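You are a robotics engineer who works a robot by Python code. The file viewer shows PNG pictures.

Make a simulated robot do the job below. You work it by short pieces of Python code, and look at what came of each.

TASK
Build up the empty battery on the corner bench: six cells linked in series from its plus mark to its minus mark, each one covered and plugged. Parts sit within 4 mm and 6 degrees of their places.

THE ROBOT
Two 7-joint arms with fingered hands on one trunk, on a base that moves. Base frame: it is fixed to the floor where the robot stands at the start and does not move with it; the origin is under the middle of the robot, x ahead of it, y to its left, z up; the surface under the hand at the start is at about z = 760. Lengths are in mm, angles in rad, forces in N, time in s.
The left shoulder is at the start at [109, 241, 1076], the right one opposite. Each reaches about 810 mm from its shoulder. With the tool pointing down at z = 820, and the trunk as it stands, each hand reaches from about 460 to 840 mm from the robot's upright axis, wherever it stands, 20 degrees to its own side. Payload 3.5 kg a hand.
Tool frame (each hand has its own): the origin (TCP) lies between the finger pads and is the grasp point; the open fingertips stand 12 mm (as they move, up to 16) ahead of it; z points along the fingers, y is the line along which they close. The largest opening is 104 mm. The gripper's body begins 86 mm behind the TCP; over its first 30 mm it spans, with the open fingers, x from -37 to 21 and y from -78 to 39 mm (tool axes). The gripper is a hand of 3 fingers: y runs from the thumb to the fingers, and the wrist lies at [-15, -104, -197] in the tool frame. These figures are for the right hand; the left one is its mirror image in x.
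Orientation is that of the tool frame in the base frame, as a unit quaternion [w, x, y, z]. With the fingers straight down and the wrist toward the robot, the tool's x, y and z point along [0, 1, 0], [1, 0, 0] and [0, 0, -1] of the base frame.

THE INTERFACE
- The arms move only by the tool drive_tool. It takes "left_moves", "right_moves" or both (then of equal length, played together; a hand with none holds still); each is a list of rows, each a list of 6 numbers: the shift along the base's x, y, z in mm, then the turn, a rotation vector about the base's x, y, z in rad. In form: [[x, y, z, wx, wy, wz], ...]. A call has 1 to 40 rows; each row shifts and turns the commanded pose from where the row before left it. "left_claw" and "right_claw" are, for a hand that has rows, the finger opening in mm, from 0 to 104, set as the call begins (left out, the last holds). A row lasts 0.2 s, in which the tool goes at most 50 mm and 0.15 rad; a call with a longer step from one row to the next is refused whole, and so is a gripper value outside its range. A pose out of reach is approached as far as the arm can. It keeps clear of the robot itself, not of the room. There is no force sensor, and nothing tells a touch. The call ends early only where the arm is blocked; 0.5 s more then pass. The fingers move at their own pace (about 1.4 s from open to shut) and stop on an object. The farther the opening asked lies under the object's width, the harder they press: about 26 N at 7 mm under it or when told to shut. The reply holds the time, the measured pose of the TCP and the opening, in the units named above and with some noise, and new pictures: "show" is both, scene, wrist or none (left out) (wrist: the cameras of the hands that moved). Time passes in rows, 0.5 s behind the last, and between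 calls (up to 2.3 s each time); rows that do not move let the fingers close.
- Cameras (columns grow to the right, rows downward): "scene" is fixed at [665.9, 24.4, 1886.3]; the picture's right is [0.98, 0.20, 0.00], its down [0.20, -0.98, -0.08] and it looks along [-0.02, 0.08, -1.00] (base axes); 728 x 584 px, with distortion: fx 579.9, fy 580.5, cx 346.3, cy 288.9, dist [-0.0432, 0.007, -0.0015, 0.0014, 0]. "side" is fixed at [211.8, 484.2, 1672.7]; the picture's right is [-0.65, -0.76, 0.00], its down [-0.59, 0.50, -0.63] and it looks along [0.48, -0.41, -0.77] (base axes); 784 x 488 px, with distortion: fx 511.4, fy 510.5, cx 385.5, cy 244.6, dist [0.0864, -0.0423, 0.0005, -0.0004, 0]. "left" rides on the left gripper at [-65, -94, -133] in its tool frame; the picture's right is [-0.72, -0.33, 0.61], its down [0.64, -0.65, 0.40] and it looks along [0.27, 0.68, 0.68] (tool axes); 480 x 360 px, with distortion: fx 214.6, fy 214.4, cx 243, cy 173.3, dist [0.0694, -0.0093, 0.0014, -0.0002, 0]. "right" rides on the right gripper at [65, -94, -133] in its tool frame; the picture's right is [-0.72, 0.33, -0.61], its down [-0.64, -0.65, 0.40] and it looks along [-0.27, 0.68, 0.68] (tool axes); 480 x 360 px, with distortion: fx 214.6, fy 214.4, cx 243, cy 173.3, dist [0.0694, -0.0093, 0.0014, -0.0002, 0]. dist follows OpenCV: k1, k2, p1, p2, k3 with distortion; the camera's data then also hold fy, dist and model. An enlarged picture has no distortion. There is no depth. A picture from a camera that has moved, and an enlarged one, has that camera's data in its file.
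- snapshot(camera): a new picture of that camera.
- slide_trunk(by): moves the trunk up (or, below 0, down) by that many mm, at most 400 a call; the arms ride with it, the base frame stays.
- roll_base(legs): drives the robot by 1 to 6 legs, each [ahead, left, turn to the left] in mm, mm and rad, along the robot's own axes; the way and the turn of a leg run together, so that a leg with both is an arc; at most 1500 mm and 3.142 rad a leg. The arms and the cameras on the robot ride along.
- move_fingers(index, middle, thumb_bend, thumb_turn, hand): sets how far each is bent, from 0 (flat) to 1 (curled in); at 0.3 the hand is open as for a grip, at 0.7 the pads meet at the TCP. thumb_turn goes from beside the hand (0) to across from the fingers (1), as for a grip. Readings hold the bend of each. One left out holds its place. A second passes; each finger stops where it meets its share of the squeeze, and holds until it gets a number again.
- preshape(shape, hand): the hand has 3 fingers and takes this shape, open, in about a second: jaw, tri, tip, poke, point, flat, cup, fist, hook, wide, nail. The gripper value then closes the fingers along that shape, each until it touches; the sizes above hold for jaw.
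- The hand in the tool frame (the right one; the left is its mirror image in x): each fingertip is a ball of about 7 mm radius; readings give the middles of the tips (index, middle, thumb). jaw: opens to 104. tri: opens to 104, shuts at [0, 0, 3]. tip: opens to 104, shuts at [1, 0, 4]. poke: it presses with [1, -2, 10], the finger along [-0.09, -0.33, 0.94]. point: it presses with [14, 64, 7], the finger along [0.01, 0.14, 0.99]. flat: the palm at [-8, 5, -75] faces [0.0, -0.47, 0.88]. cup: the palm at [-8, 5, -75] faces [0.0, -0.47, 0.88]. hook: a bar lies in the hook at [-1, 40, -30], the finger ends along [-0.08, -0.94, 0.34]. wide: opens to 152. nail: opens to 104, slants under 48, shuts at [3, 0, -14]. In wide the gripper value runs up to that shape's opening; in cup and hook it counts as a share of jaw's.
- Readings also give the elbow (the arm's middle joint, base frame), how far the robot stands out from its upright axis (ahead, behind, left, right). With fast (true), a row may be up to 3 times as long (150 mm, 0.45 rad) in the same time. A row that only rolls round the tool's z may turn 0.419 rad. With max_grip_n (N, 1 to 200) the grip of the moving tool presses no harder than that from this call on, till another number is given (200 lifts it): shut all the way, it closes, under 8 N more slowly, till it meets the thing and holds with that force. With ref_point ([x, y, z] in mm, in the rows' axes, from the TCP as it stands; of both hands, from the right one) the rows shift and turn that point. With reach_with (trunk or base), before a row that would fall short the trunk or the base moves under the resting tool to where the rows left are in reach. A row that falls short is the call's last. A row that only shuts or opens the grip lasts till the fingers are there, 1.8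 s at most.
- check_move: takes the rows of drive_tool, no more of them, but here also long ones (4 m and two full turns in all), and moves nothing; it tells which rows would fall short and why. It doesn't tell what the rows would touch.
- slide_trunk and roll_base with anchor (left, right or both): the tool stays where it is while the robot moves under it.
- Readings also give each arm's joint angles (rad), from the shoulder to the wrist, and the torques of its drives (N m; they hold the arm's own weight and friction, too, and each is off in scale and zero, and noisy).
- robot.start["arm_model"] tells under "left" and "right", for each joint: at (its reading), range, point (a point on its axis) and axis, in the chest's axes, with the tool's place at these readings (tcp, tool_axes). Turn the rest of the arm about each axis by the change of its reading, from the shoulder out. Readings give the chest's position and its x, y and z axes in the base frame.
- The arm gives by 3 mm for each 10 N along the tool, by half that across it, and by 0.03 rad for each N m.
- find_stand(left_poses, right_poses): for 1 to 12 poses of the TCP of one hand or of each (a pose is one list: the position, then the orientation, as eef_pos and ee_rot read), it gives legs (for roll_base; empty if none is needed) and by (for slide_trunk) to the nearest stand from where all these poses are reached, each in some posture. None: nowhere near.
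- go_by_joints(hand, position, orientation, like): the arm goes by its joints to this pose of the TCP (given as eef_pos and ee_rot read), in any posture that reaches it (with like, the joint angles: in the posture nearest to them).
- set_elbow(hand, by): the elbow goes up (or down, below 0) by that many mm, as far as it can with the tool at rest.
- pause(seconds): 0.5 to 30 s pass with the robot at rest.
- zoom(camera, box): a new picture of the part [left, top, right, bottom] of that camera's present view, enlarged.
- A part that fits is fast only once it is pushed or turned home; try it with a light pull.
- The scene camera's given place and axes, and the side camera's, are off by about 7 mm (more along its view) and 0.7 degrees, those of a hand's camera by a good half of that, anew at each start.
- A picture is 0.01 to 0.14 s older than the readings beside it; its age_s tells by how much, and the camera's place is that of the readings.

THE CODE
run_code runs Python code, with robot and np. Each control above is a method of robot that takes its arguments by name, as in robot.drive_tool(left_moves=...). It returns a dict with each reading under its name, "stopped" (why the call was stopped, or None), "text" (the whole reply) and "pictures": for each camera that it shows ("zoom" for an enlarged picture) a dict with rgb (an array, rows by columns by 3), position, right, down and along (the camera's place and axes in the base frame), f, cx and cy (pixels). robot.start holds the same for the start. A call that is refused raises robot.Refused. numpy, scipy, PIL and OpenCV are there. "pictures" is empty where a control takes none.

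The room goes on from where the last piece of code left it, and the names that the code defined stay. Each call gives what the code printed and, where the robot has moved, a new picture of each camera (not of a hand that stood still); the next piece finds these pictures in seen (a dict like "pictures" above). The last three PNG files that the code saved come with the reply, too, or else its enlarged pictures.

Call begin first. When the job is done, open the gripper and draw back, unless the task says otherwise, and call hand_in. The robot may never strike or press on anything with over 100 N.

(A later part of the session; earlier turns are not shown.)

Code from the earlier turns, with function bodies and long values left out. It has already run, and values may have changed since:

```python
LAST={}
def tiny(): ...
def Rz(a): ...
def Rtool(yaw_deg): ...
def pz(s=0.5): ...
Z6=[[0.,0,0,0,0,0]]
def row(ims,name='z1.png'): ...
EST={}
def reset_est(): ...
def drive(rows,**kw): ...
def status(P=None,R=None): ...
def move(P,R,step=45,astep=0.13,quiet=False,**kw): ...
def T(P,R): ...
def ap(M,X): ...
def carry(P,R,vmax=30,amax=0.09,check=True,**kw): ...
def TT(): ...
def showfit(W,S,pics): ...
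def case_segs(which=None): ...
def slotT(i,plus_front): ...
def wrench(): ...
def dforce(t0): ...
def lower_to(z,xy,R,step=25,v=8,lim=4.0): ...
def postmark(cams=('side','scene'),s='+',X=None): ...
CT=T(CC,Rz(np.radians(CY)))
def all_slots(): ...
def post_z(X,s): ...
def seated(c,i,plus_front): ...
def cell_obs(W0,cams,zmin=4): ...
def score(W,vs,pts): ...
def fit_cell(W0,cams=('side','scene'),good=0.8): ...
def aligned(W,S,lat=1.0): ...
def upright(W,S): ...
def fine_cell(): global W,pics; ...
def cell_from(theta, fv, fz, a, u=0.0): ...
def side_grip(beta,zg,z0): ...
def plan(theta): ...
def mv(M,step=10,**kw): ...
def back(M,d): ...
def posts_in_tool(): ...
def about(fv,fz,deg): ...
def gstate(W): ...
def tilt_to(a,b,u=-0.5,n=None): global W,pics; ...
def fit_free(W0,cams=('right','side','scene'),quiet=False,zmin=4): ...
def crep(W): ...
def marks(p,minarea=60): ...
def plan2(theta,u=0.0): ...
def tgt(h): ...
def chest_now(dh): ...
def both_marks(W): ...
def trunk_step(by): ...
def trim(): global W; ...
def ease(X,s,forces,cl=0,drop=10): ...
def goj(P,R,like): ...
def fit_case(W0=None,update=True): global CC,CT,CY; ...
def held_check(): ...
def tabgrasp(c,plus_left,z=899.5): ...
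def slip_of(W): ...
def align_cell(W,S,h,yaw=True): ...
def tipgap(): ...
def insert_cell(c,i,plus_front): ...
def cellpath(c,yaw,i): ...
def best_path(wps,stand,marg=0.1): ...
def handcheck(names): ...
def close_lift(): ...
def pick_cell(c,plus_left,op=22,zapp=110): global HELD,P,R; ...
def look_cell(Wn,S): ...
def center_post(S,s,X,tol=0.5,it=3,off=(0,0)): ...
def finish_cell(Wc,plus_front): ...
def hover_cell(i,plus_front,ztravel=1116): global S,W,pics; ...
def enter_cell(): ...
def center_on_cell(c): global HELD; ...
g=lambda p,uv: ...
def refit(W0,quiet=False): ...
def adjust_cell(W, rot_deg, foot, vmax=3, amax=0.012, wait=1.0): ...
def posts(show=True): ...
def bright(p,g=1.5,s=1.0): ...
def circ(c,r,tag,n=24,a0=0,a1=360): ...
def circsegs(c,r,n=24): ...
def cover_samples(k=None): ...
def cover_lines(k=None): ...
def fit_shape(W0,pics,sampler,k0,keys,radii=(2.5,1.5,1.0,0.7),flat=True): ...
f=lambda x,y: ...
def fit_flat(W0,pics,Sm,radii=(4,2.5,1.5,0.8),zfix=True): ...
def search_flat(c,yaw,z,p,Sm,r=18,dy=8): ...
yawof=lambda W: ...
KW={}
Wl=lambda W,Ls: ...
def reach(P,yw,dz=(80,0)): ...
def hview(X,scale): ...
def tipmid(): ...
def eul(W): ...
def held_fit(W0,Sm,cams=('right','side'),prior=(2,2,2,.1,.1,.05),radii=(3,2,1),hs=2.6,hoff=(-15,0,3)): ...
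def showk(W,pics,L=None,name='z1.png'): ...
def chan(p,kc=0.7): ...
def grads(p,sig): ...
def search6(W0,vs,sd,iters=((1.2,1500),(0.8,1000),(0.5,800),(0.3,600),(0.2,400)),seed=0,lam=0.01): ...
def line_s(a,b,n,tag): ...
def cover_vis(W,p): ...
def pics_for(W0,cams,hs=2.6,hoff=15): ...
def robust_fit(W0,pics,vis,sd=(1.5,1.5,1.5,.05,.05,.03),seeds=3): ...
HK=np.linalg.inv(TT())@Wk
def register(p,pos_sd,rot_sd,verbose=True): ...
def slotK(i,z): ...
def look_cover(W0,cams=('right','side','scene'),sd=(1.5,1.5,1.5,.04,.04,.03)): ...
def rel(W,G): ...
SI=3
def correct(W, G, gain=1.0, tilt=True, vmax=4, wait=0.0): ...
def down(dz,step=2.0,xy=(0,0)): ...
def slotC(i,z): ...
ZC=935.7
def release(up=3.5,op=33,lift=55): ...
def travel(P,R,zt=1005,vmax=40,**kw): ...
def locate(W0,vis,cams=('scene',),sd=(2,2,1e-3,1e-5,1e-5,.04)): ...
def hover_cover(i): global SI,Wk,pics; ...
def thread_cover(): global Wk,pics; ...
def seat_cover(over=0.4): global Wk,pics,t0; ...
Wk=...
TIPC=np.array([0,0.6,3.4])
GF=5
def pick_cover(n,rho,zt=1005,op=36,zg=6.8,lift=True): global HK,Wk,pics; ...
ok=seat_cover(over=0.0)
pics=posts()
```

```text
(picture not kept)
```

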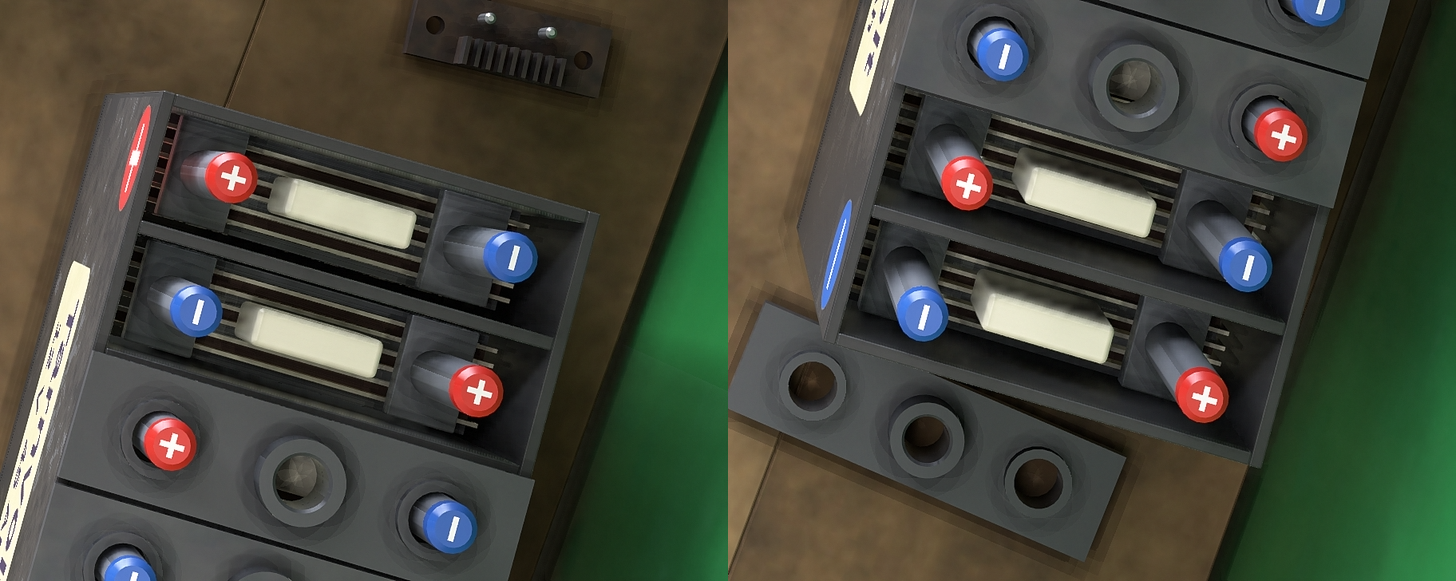

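```python
tiny()
def hand_spheres(o=36):
    h=o/2; fing=[(9,h+7,3.5,8),(-9,h+7,3.5,8),(0,-h-7,3,8),(10,h+19,-16,9),(-11,h+19,-16,9),(0,-h-19,-18,9),(11,h+28,-40,10),(-17,h+28,-40,10),(0,-h-26,-50,16),(11,38,-75,11),(-20,38,-75,11),(-3,-40,-75,22)]
    body=[(x,y,-101,16) for x in(-22,6) for y in(-63,-30,0,24)]+[(-12,-75,-140,42),(-15,-104,-197,55),(72,-105,-147,30),(40,-90,-165,18)]
    return np.array(fing,float),np.array(body,float)
def clearance(P,R,o=36):
    F,B=hand_spheres(o); out={}
    for nm,A in (('fing',F),('body',B)):
        X=A[:,:3]@R.T+P; L=ap(np.linalg.inv(CT),X); d=np.abs(L[:,:2])-[69,122]; dz=L[:,2:]-(27 if nm=='body' else 6)
        q=np.c_[d,dz]; dist=np.linalg.norm(np.maximum(q,0),axis=1)+np.minimum(q.max(1),0)-A[:,3]; out['case_'+nm]=dist.min()
        nb=np.array([-842,162.])/np.hypot(842,162); out['back_'+nm]=(((X[:,:2]-[1052,422])@nb)-A[:,3]).min()
        out['left_'+nm]=((503-0.172*(X[:,0]-579)-X[:,1])*0.9855-A[:,3]).min()
    return {k:round(float(v)) for k,v in out.items()}
def safe(P,R,o=36,ignore=()):
    c=clearance(np.asarray(P,float),R,o); bad={k:v for k,v in c.items() if v<6 and k not in ignore}
    if bad: raise RuntimeError('too close %s'%bad)
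    return min(c.values())
_carry=carry
def carry(P,R,vmax=30,amax=0.09,check=True,**kw):
    _carry(P,R,vmax,amax,check,**kw)
    if np.abs(np.asarray(P,float)-EST['P']).max()>4: raise RuntimeError('off target')
def wrapyaw(y,lo=-75): return (y-lo)%180+lo
print(clearance(np.array([721,126,782.]),Rtool(170)),clearance(np.array([721,126,782.]),Rtool(-10)))
def pick_cover(n,rho,zt=1005,op=36,zg=7.8,lift=True):
    global HK,Wk,pics
    yw=wrapyaw(yawof(KW[n])+rho); KW[n]=T(KW[n][:3,3],Rz(np.radians(yw-rho))); print('yaw',yw)
    Rg=Rtool(yw); Pg=ap(KW[n],[0,0,zg])-Rg@TIPC; safe(Pg,Rg,op)
    travel(Pg+[0,0,50],Rg,zt=zt,right_claw=op,max_grip_n=200); carry(Pg+[0,0,15],Rg,vmax=15,check=False)
    Wh,sc,pics=locate(KW[n],cover_vis,('right',)); d=(Wh-KW[n])[:3,3]; print('hand cam',sc,d.round(2),round(yawof(Wh)-yawof(KW[n]),2))
    if sc[0]<0.4 or np.abs(d).max()>3.5: showk(Wh,pics); raise RuntimeError('cover not where expected')
    Pg=Pg+0.5*d; carry(Pg+[0,0,4],Rg,vmax=5,check=False); t0=wrench()[0]; move(Pg,Rg,step=2); print(dforce(t0).round(1))
    drive(Z6*2,right_claw=10,max_grip_n=GF); pz(0.8); print('gap',round(tipgap(),1),LAST['right_fingertips'])
    if not 28<tipgap()<40: raise RuntimeError('grip')
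    HK=np.linalg.inv(TT())@KW[n]
    if lift:
        drive([[0,0,4,0,0,0]]*2+[[0,0,8,0,0,0]]*3)
        pics=pics_for(TT()@HK,('right',)); Wk,sc=robust_fit(TT()@HK,pics,cover_vis,sd=(1.5,1.5,1,.05,.05,.06),seeds=5); H2=np.linalg.inv(TT())@Wk; print('held',sc,(H2-HK)[:3,3].round(2),eul(Wk),LAST['right_fingertips']); HK=H2
        if sc[0]<0.4: showk(Wk,pics); raise RuntimeError('held fit')
Wh,sc,pics=locate(KW['K4'],cover_vis,('side',)); print(sc,(Wh-KW['K4'])[:3,3].round(1),yawof(Wh))
pick_cover('K4',90); showk(Wk,pics)
```

```text
{'case_fing': 47, 'back_fing': 207, 'left_fing': 316, 'case_body': -46, 'back_body': 110, 'left_body': 278} {'case_fing': 39, 'back_fing': 213, 'left_fing': 326, 'case_body': 44, 'back_body': 229, 'left_body': 245}
[0.78] [-0.1 -0.6 -0. ] 79.89441084078497
yaw -10.112824653453288
est [ 721.4  126.1 1005. ] err [-0.6 -0.  -0. ] [ 0.24 -0.02  0.01] raw [722.0, 126.1, 1005.1] open 33.0 elbz 1237.9
est [719.3 125.6 831. ] err [1.4 0.5 0.9] [0.   0.   0.02] raw [718.6, 125.3, 830.5] open 33.6 elbz 1141.5
est [721.2 126.  797.1] err [-0.4  0.1 -0.2] [0.   0.   0.01] raw [721.6, 125.9, 797.2] open 33.6 elbz 1121.9
hand cam [0.57] [-2.4  -0.26  0.  ] -0.14
est [720.  126.6 786.6] err [-0.5 -0.6 -0.7] [0.   0.   0.01] raw [720.7, 127.5, 787.6] open 33.6 elbz 1113.8
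est [719.5 125.7 781.7] err [0.1 0.3 0.2] [-0.   -0.   -0.05] raw [719.4, 125.2, 781.3] open 33.6 elbz 1114.9
[-1.5 -1.6  2.6]
gap 37.3 [[9.0, 16.9, 3.4], [-8.1, 21.0, 4.8], [-0.1, -18.4, 3.4]]
held [0.57] [ 1.2  -3.01 -0.02] [  -2.23   -0.72 -101.16] [[8.5, 17.8, 4.2], [-8.1, 21.0, 4.8], [-0.1, -18.4, 3.4]]
at 741 s; pictures: scene, right, side, tiny.png, z1.png
```

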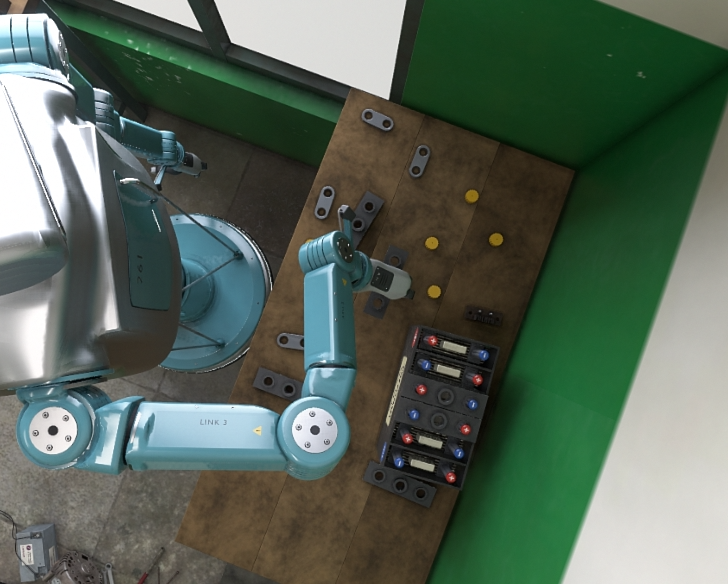

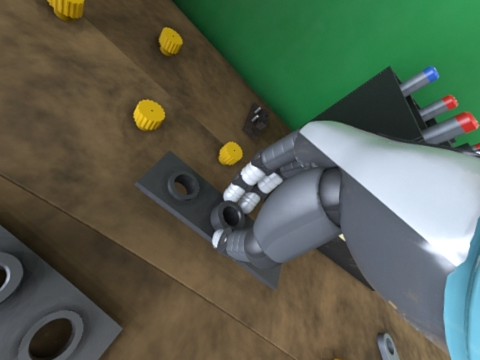

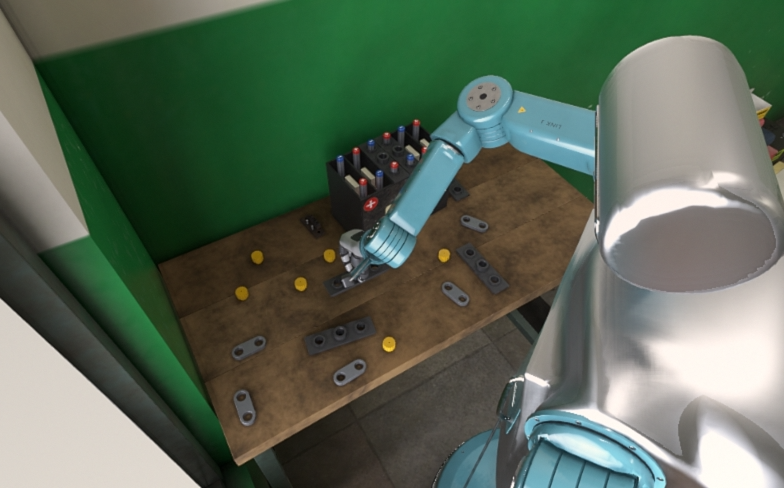

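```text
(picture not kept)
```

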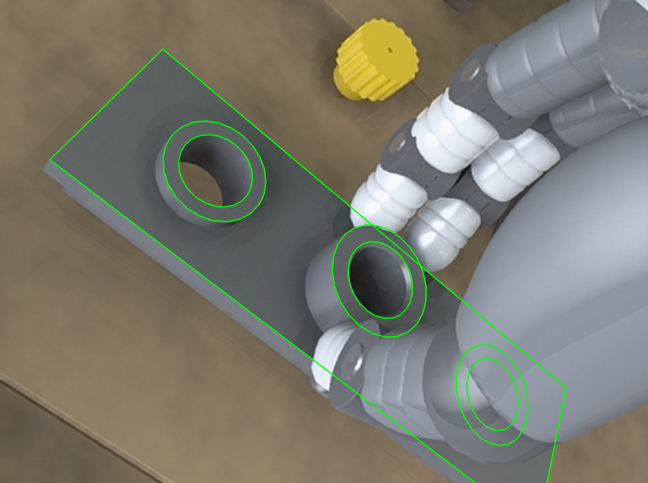

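```python
tiny()
drive(Z6*3,right_claw=0,max_grip_n=7); pz(0.8); print(LAST['right_fingertips'])
def recheck(vis=cover_vis,sd=(1.5,1.5,1,.05,.05,.06),**kw):
    global HK,Wk,pics
    pics=pics_for(TT()@HK,('right',),**kw); Wk,sc=robust_fit(TT()@HK,pics,vis,sd=sd,seeds=5); H2=np.linalg.inv(TT())@Wk; print('held',sc,(H2-HK)[:3,3].round(2),eul(Wk),'tips',ap(np.linalg.inv(H2),np.array(LAST['right_fingertips'])).round(1).tolist()); HK=H2; return sc[0]
recheck(); showk(Wk,pics)
```

```text
[[7.3, 16.9, 2.7], [-9.1, 20.8, 4.9], [-0.1, -18.4, 3.4]]
held [0.54] [-0.48  0.24  0.09] [  -1.77   -0.63 -102.42] tips [[-6.8, 17.9, 9.2], [9.4, 22.5, 7.0], [2.0, -17.0, 7.4]]
at 743 s; pictures: scene, side, tiny.png, z1.png
```

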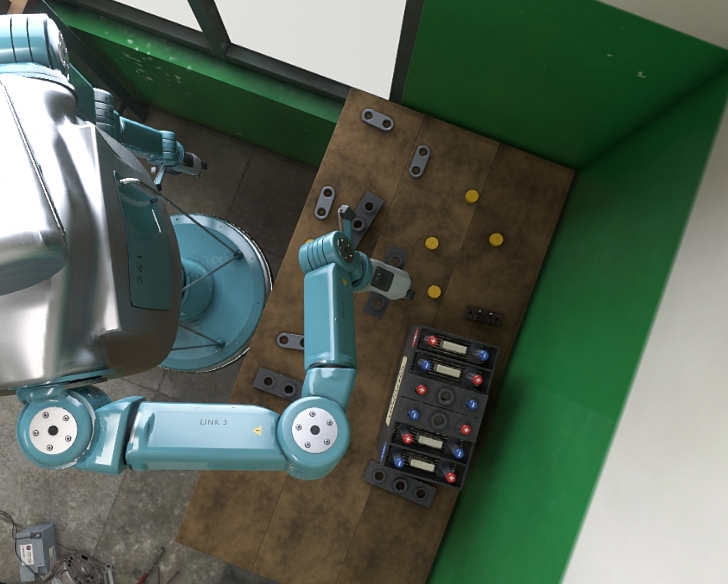

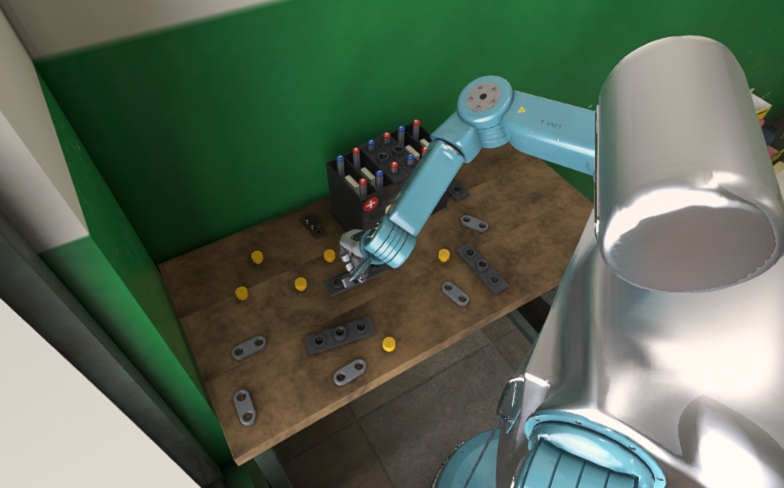

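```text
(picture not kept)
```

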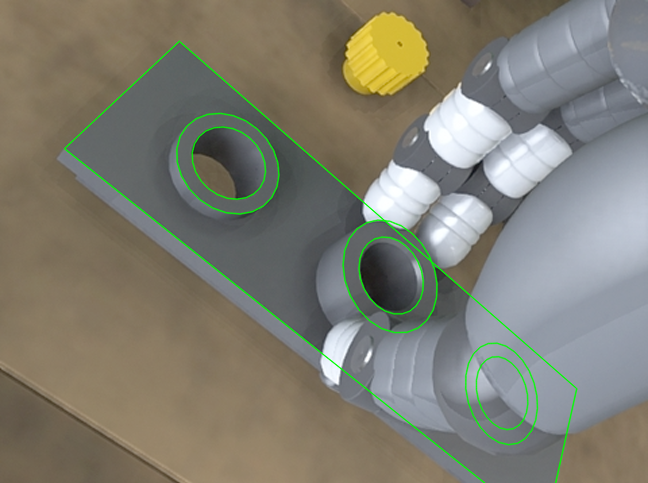

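```python
tiny()
Wn=correct(Wk,KW['K4']@T([0,0,3],np.eye(3)),vmax=8); t0=wrench()[0]; down(3.5,1.5); print(dforce(t0).round(1)); drive(Z6*2,right_claw=31,max_grip_n=200); pz(0.5)
Wh,sc,pics=locate(KW['K4'],cover_vis,('right',)); print(sc,(Wh-KW['K4'])[:3,3].round(1),yawof(Wh),'tips',ap(np.linalg.inv(Wh)@TT(),np.array(LAST['right_fingertips'])).round(1).tolist())
Rg=Rtool(yawof(Wh)+90); Pg=ap(Wh,[0,0,9.0])-Rg@TIPC; move(Pg,Rg,step=1.5)
drive(Z6*2,right_claw=10,max_grip_n=GF); pz(0.8); print('gap',round(tipgap(),1),LAST['right_fingertips'])
HK=np.linalg.inv(TT())@Wh; drive([[0,0,4,0,0,0]]*2+[[0,0,8,0,0,0]]*2); recheck(); showk(Wk,pics)
```

```text
[ 1.3  2.3 -5.4]
[0.52] [1.4 0.1 0. ] -100.32418716508793 tips [[-8.5, 22.1, 6.9], [8.9, 23.7, 7.4], [2.1, -23.5, 6.5]]
est [722.2 126.1 782.5] err [-0.1  0.1  0.6] [-0.01 -0.06 -0.18] raw [722.3, 125.9, 781.4] open 30.6 elbz 1113.8
gap 37.2 [[8.1, 18.2, 3.5], [-9.0, 16.4, 3.3], [-0.9, -19.9, 2.6]]
held [0.52] [ 0.17 -1.96  0.03] [ -2.11  -1.83 -94.16] tips [[-6.7, 18.2, 8.3], [11.3, 15.4, 9.0], [-1.4, -18.0, 8.9]]
at 751 s; pictures: scene, right, side, tiny.png, z1.png
```

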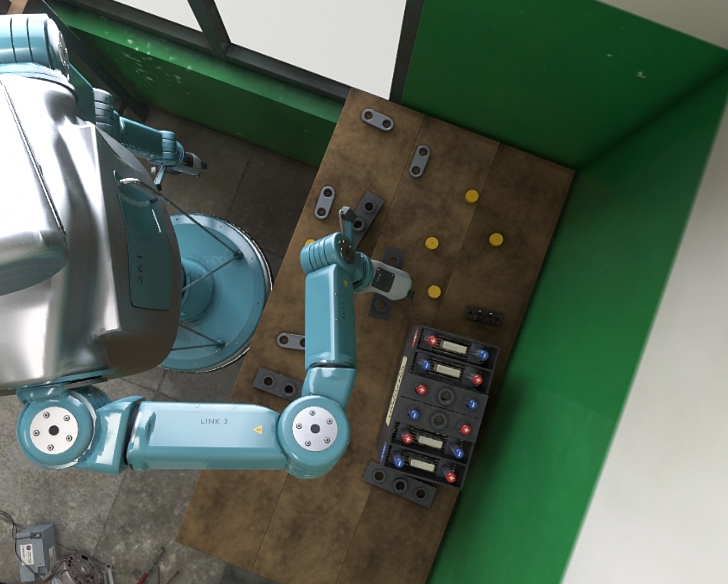

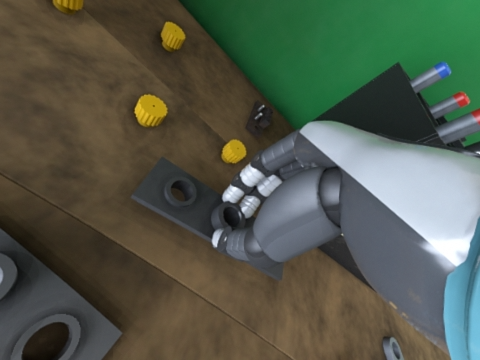

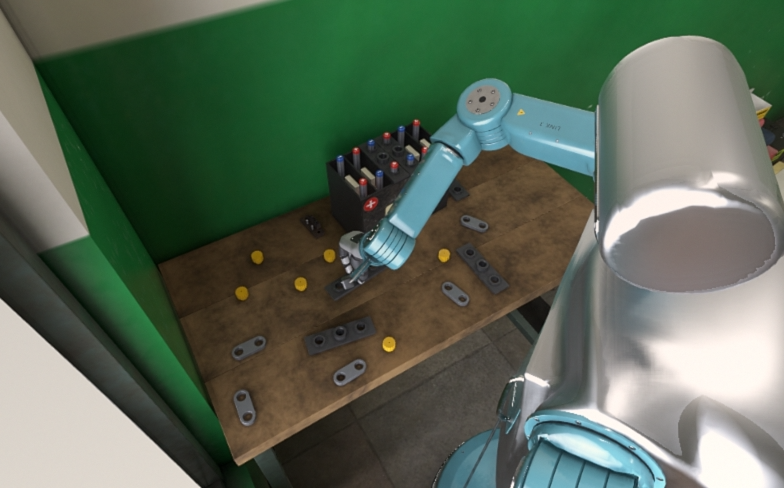

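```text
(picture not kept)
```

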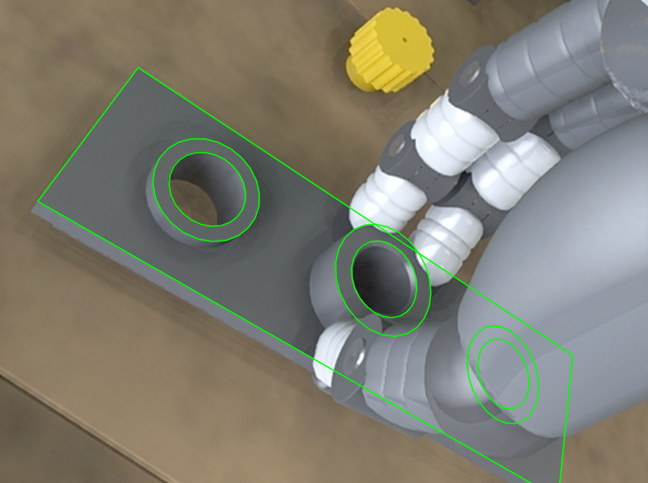

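```python
tiny()
import io, contextlib
def quiet(f,*a,**k):
    b=io.StringIO()
    try:
        with contextlib.redirect_stdout(b): r=f(*a,**k)
    finally:
        import re
        print('\n'.join(l for l in re.sub(r' +reg n[^;]*;','',b.getvalue()).split('\n') if l and not l.startswith('est')))
    return r
def hover_cover(i):
    global Wk,pics,SI
    SI=i; G=slotK(i,973)@np.linalg.inv(HK); safe(G[:3,3]-[0,0,38],G[:3,:3],26,ignore=('case_fing',))
    travel(G[:3,3]+[0,0,18],G[:3,:3],vmax=35); recheck(); G=slotK(i,973)@np.linalg.inv(HK); carry(G[:3,3],G[:3,:3],vmax=8,check=False)
    Wk,pics=look_cover(TT()@HK); print(rel(Wk,slotK(i,ZC)))
    for j in range(4):
        Wn=correct(Wk,slotK(i,964),gain=1 if j==0 else 0.6); Wk,pics=look_cover(Wn); e,a=rel(Wk,slotK(i,ZC)); print(e,a)
        if np.hypot(e[0],abs(e[1])+43*abs(np.radians(a[2])))<1.15: return True
    return False
ok=quiet(hover_cover,5); showk(Wk,pics); print(ok,LAST['right_fingertips'])
if ok: quiet(thread_cover); ok=quiet(seat_cover,0.0); print(ok)
```

```text
held [0.57] [0.03 0.18 0.31] [ 0.64 -0.94 -4.82] tips [[-6.4, 18.1, 8.5], [11.5, 15.3, 9.0], [-0.9, -16.5, 7.7]]
 sc [0.54, 0.55, 0.4]
(array([-1.01,  0.36, 37.91]), array([ 0.2 , -0.14, -0.16]))
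 sc [0.57, 0.54, 0.45]
[ 0.27 -1.04 27.81] [-0.52 -0.19 -0.55]
 sc [0.56, 0.54, 0.38]
[ 0.74  0.92 29.05] [0.03 0.28 0.05]
 sc [0.6, 0.52, 0.44]
[ 0.12 -0.26 27.57] [0.05 0.04 1.5 ]
 sc [0.55, 0.55, 0.44]
[ 0.04 -0.17 28.03] [0.07 0.09 0.66]
True [[9.1, 16.2, 4.1], [-9.0, 15.3, 2.7], [-1.6, -17.6, 3.1]]
 sc [0.57, 0.49, 0.42]
[ 0.18  0.53 21.08] [-0.1   0.03  0.61] [ 1.2  1.2 -1.6]
 sc [0.47, 0.45, 0.39]
(array([-0.67, -1.29,  7.13]), array([-0.48,  0.07, -1.13])) [ 0.  -0.6 -0.3]
 sc [0.46, 0.46, 0.39]
[-0.06 -0.79  6.59] [-0.53  0.22 -0.66]
 sc [0.46, 0.48, 0.42]
[0.03 0.23 6.22] [-0.07 -0.32 -0.2 ]
 sc [0.48, 0.49, 0.45]
[0.19 0.23 4.85] [ 0.51 -0.06 -0.23] [ 1.   1.7 -2.8]
lip not in
False
at 768 s; pictures: scene, right, side, tiny.png, z1.png
```

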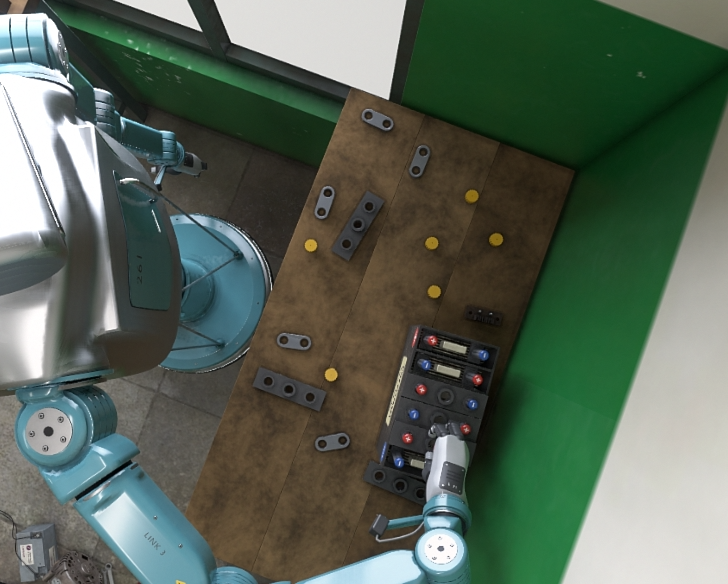

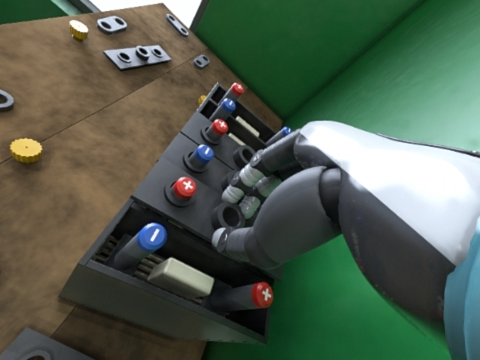

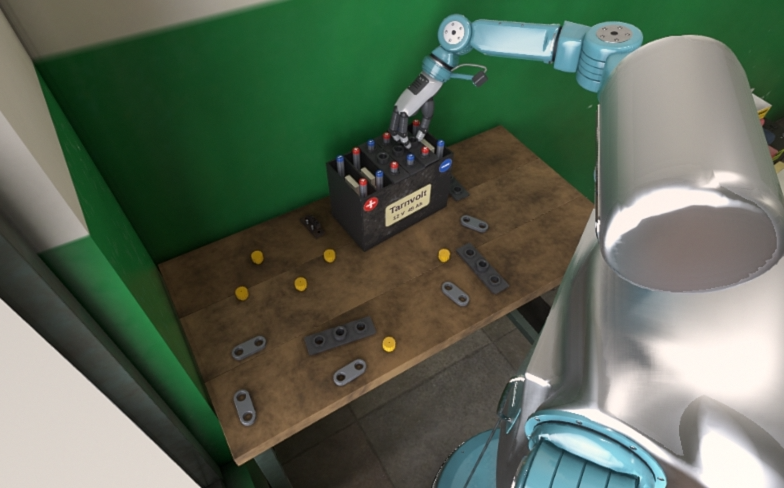

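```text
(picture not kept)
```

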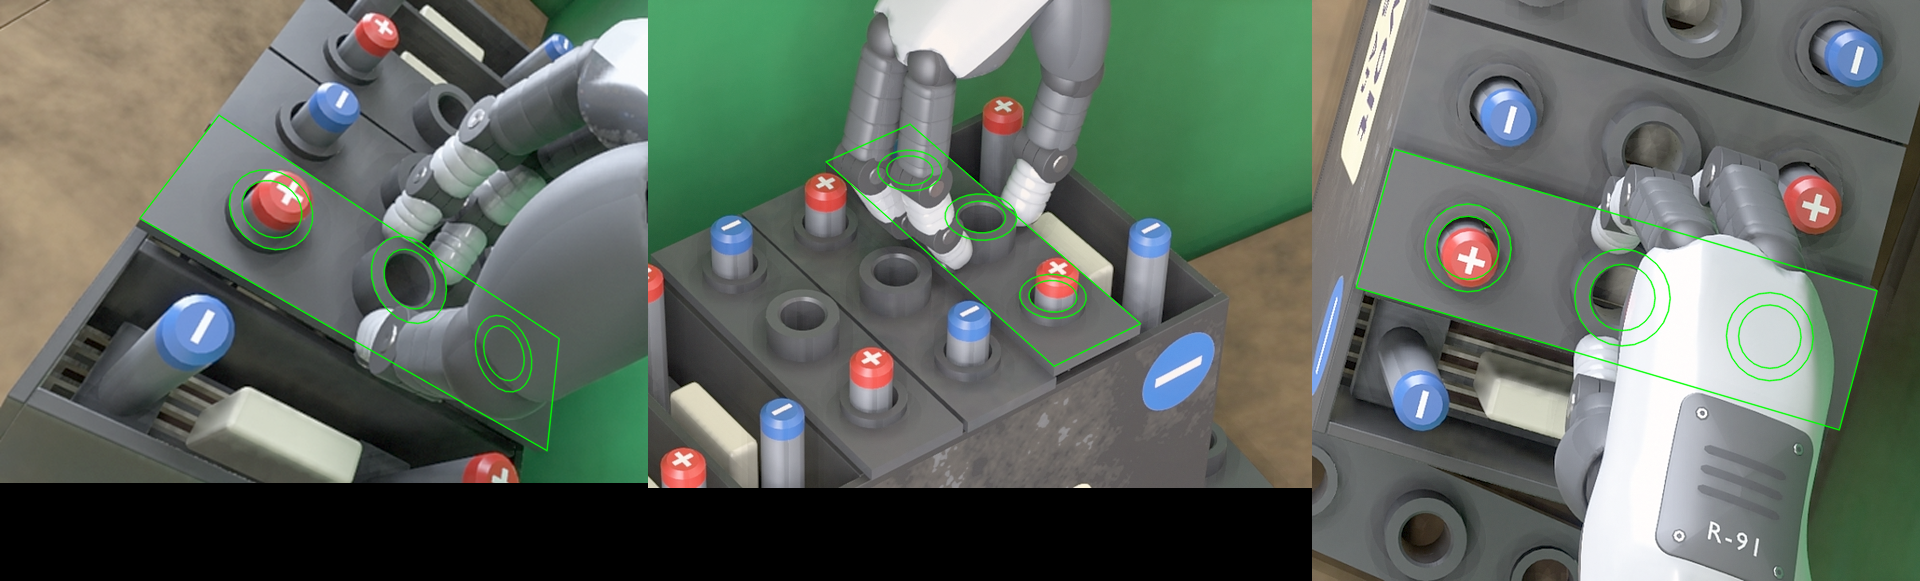

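```python
tiny()
def nudge(du,dv,dz=0,dyaw=0,n=2):
    d=CT[:3,:3]@np.array([du,dv,dz])/n; drive([[float(d[0]),float(d[1]),float(d[2]),0,0,float(np.radians(dyaw)/n)]]*n)
def where(z=3.0,sdz=2):
    global Wk,pics
    Wk,pics=quiet(look_cover,slotC(SI,ZC+z),sd=(1,1,sdz,.04,.04,.02)); e,a=rel(Wk,slotC(SI,ZC)); print(e,a,dforce(t0).round(1)); return e,a
nudge(-0.1,-0.8,0.8); e,a=where(4)
nudge(0,0,-2); e,a=where(3)
if e[2]<3.7: down(e[2]+3,1.5); e,a=where(0.5)
showk(Wk,pics)
```

```text
sc [0.5, 0.46, 0.45]
[0.17 0.15 4.7 ] [ 0.96  0.01 -0.15] [-0.  -0.6 -2.4]
 sc [0.5, 0.42, 0.44]
[0.19 0.04 4.57] [ 1.24  0.03 -0.22] [-0.8 -0.2 -3.8]
at 769 s; pictures: scene, side, tiny.png, z1.png
```

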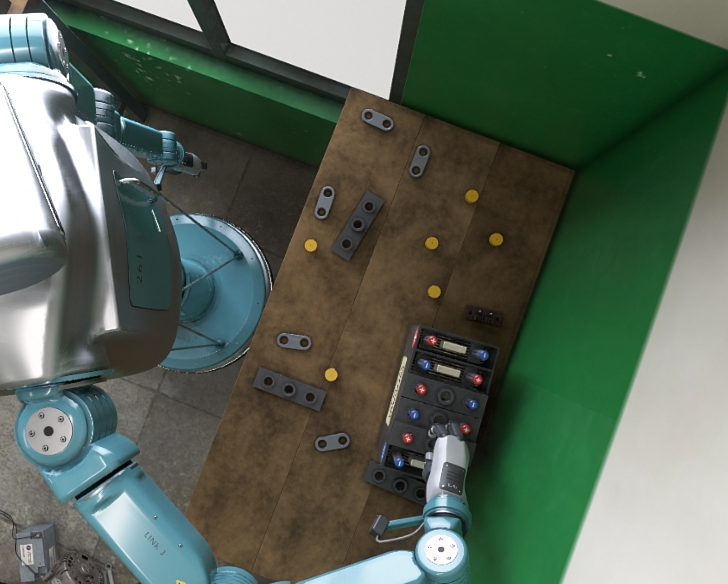

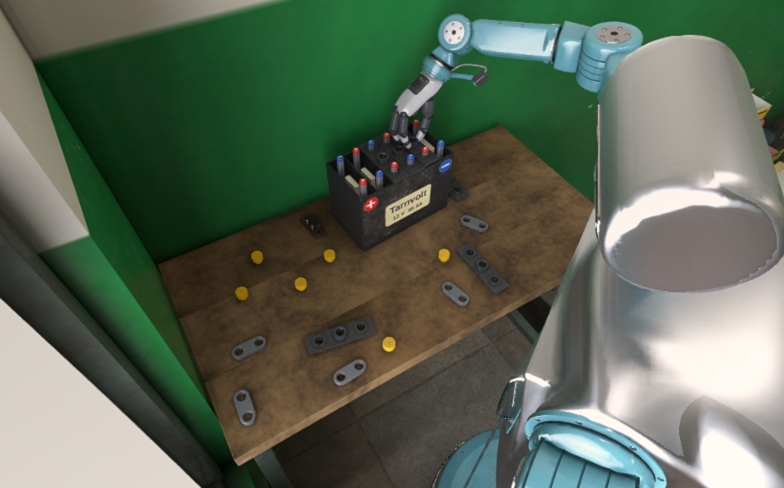

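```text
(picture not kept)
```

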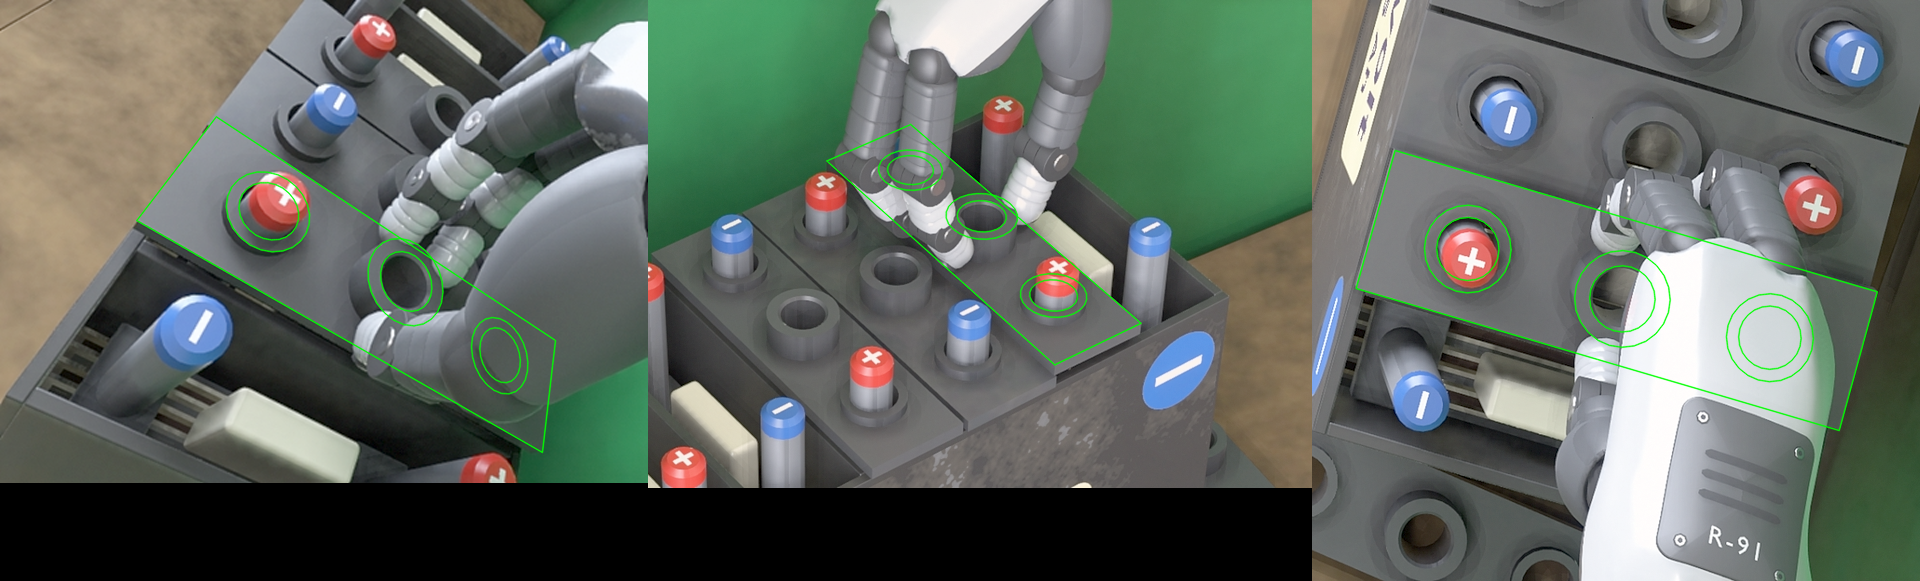

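```python
tiny()
nudge(0,0,4.5,n=3); e,a=where(5.5)
for j in range(3):
    if -0.85<e[1]<-0.3 and abs(a[2])<0.3 and abs(e[0])<0.6: break
    nudge(-e[0]*0.7,(-0.55-e[1])*0.8,0,-a[2]*0.7); e,a=where(5.5)
down(e[2]-2.5,1.5); e,a=where(3)
if e[2]<3.7: down(e[2]+3,1.5); e,a=where(0.5)
showk(Wk,pics)
```

```text
sc [0.48, 0.49, 0.38]
[ 0.23 -0.31  6.65] [ 0.11 -0.26  0.85] [0.2 0.3 0.4]
 sc [0.52, 0.45, 0.39]
[-0.39 -0.5   6.6 ] [ 0.03 -0.41  0.71] [-0.5 -0.   0.3]
 sc [0.54, 0.46, 0.4]
[-0.61 -0.5   6.4 ] [ 0.21 -0.44  0.36] [-0.2 -0.   0.2]
 sc [0.49, 0.46, 0.35]
[ 0.42 -0.33  6.21] [ 0.17 -0.29  0.5 ] [ 0.6  1.  -1. ]
 sc [0.51, 0.44, 0.43]
[ 0.07 -0.41  2.31] [-0.16 -0.18 -0.35] [ 1.   0.8 -1. ]
 sc [0.46, 0.44, 0.44]
[ 0.55 -0.05  0.1 ] [ 0.62  0.02 -0.01] [ 1.1  1.1 -3.8]
at 774 s; pictures: scene, right, side, tiny.png, z1.png
```

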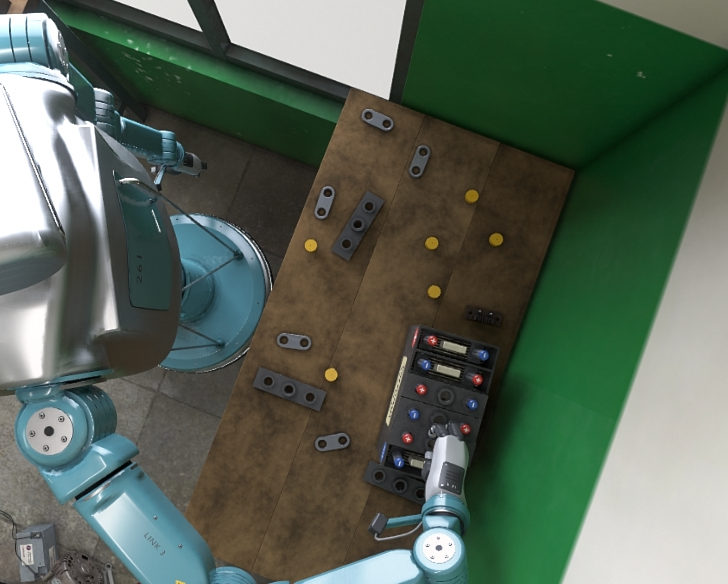

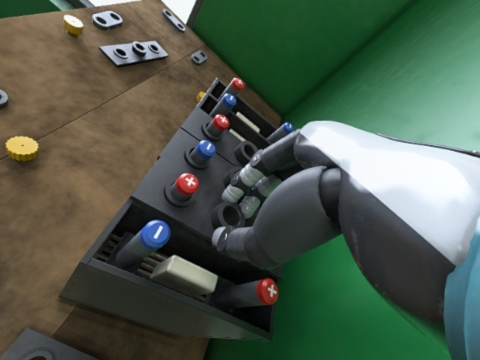

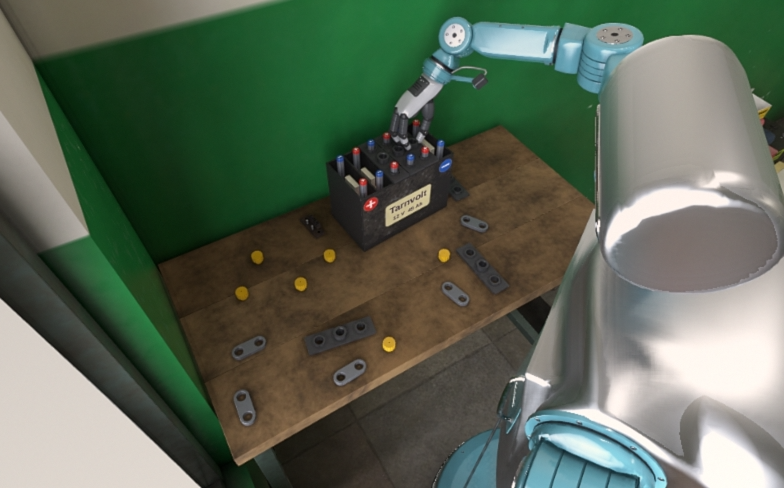

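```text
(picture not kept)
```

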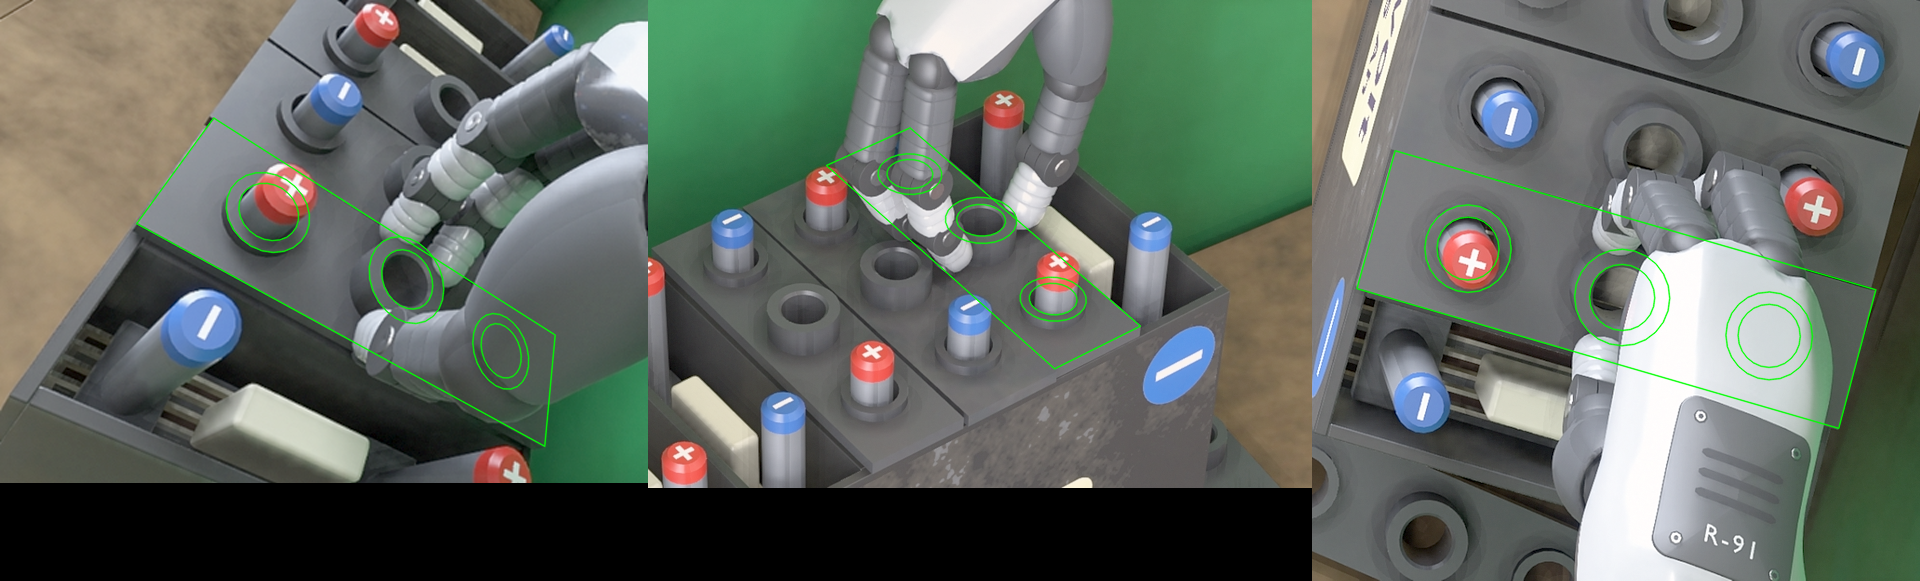

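```python
tiny()
release(up=2.5,op=28)
quiet(pick_cover,'K1',90,op=32,zg=8.7); recheck()
f=np.array(LAST['right_fingertips'])
if max(f[0,1],f[1,1])<19.5:
    ok=quiet(hover_cover,6); showk(Wk,pics); print(ok,LAST['right_fingertips'])
    if ok: quiet(thread_cover)
showk(Wk,pics)
```

```text
yaw -20.21434772375403
hand cam [0.66] [-0.52  0.79 -0.  ] 0.02
[ 0.4  1.4 -0.7]
gap 34.6 [[8.2, 17.2, 4.9], [-9.0, 16.2, 4.1], [-0.4, -17.9, 2.4]]
held [0.55] [ 0.38 -1.7   0.33] [  -1.48    0.66 -110.54] [[8.2, 17.2, 4.9], [-9.0, 16.2, 4.1], [-0.4, -17.9, 2.4]]
held [0.56] [ 0.   -0.14 -0.23] [  -1.55    0.45 -110.65] tips [[-8.4, 17.8, 7.4], [8.8, 16.9, 8.3], [0.4, -17.3, 9.0]]
held [0.55] [ 0.27 -0.35  0.25] [ 2.71 -3.02 -5.96] tips [[-9.0, 17.3, 8.5], [8.2, 17.7, 7.8], [1.2, -17.6, 10.1]]
 sc [0.52, 0.54, 0.44]
(array([-1.4 , -0.17, 37.18]), array([-0.31,  0.39,  0.12]))
 sc [0.52, 0.53, 0.44]
[ 1.14  0.7  28.91] [-2.34  2.55  0.25]
 sc [0.54, 0.55, 0.41]
[-0.1   0.58 28.24] [-0.75  1.07  0.86]
 sc [0.51, 0.54, 0.44]
[ 0.34  0.56 27.47] [0.12 0.25 0.45]
True [[9.5, 17.4, 4.2], [-9.3, 16.8, 4.1], [-0.3, -18.1, 3.2]]
 sc [0.49, 0.5, 0.47]
[ 0.39  0.1  20.36] [-0.18  0.43  0.38] [ 0.9  0.8 -1. ]
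 sc [0.46, 0.5, 0.42]
(array([-1.83, -1.43,  7.86]), array([0.31, 0.4 , 0.42])) [ 2.2  1.2 -1.8]
at 805 s; pictures: scene, right, side, tiny.png, z1.png
```

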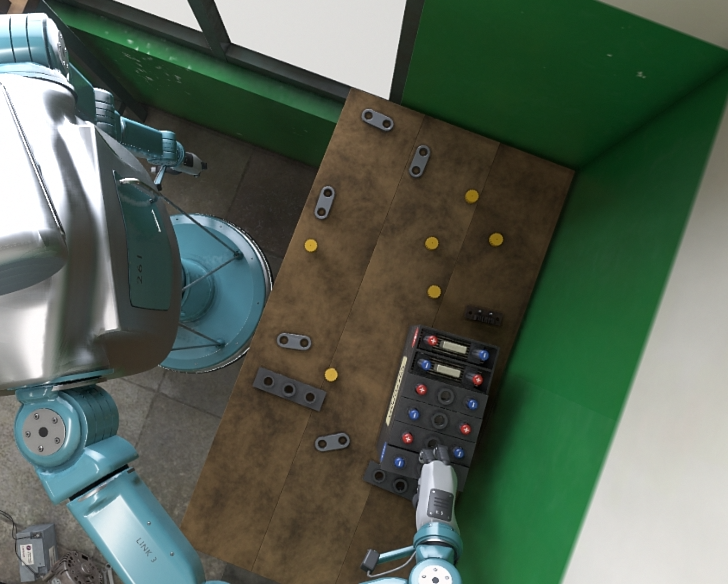

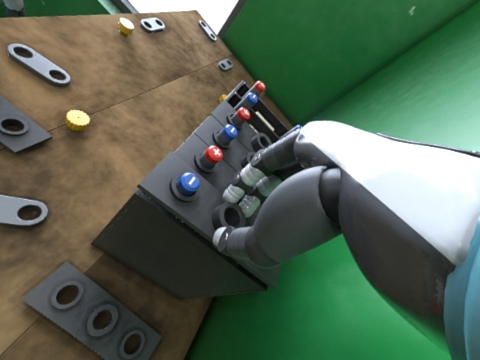

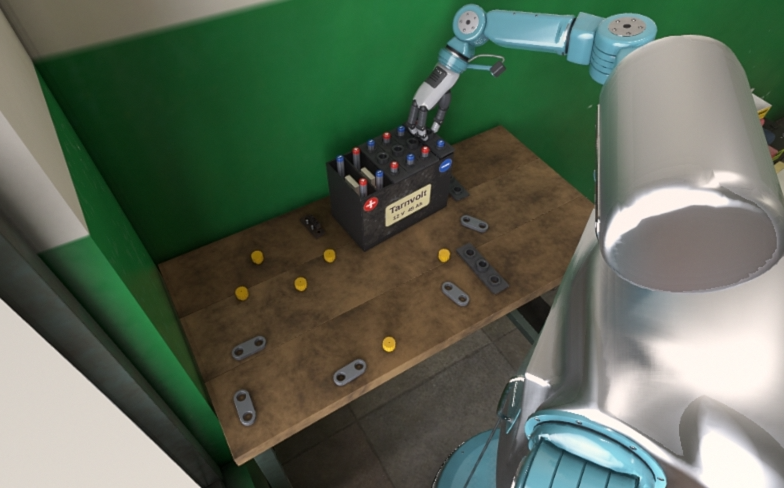

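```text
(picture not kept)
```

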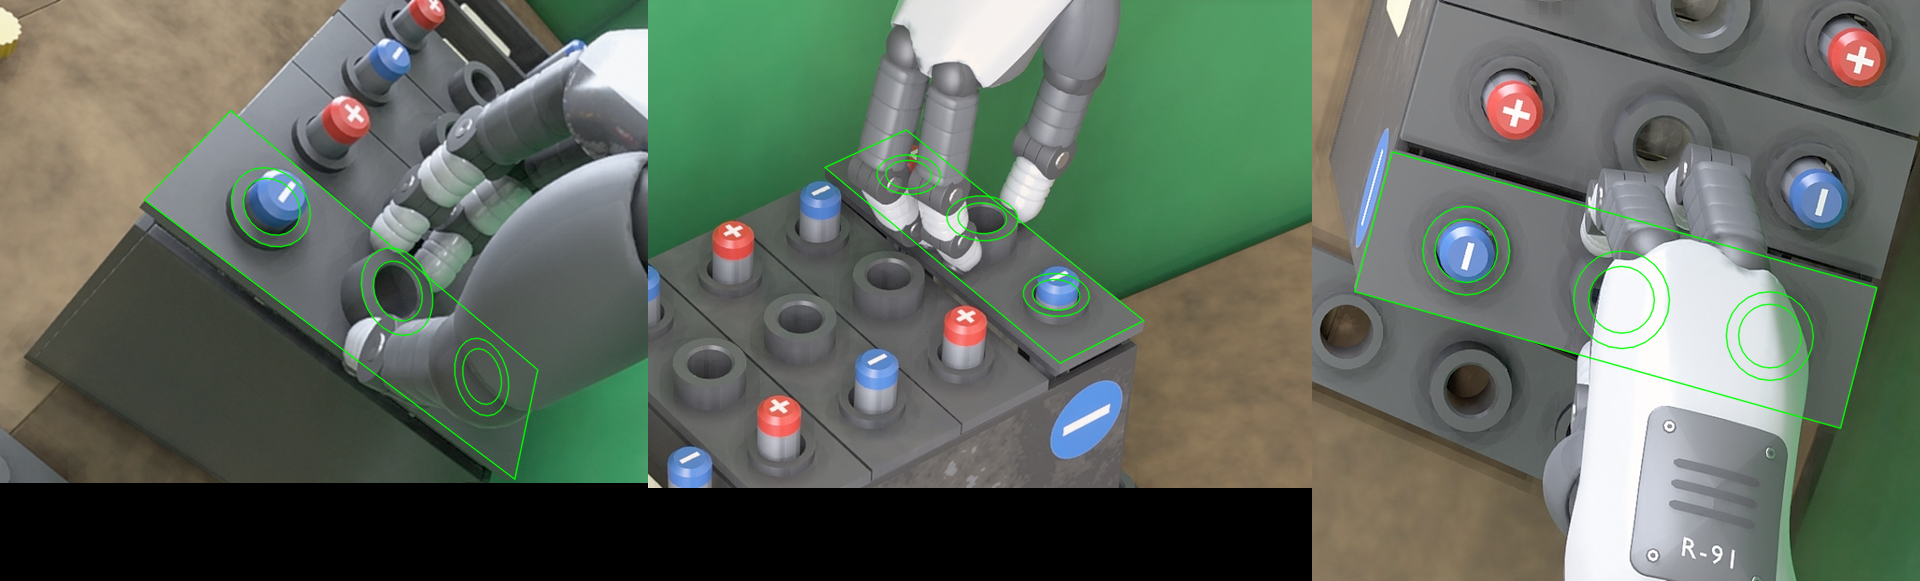

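```python
tiny()
drive(Z6*2,right_claw=0,max_grip_n=9); pz(0.5); t0=wrench()[0]; e,a=where(7.5)
def centre_cover(tu=-0.2,tv=-0.4,n=5,z=6.5):
    global Wk
    e,a=rel(Wk,slotC(SI,ZC)); tot=np.zeros(2)
    for j in range(n):
        if abs(e[0]-tu)<0.45 and abs(e[1]-tv)+64*abs(np.radians(a[2]))<0.55 and e[2]>5.2: return True
        d=np.clip(np.array([tu-e[0],tv-e[1]])*0.9,-1.5,1.5); tot+=d
        if np.abs(tot).max()>6: return False
        nudge(d[0],d[1],(z-e[2])*0.7,-a[2]*0.8); e,a=where(z)
    return False
print(centre_cover()); showk(Wk,pics); print(LAST['right_fingertips'])
```

```text
sc [0.46, 0.45, 0.42]
[-2.03 -1.45  7.48] [ 0.34  0.15 -0.55] [0. 0. 0.]
 sc [0.49, 0.5, 0.45]
[-1.13 -1.17  7.17] [ 0.13  0.48 -0.19] [ 1.6  0.5 -0.6]
 sc [0.46, 0.52, 0.48]
[-1.12 -1.01  6.96] [-0.13  0.72  0.11] [ 3.2  1.1 -1.3]
 sc [0.48, 0.44, 0.44]
[-0.85 -0.58  6.53] [0.46 0.79 0.06] [ 2.7  1.8 -0.9]
 sc [0.44, 0.42, 0.42]
[-0.81 -0.49  6.45] [0.51 0.86 0.02] [ 3.8  1.9 -1.7]
 sc [0.29, 0.45, 0.29]
[-0.44 -0.14  5.71] [-0.14  1.46 -0.16] [ 4.3  1.4 -1.3]
False
[[8.7, 15.6, 4.0], [-9.6, 14.5, 4.4], [-0.3, -18.1, 3.2]]
at 808 s; pictures: scene, right, side, tiny.png, z1.png
```

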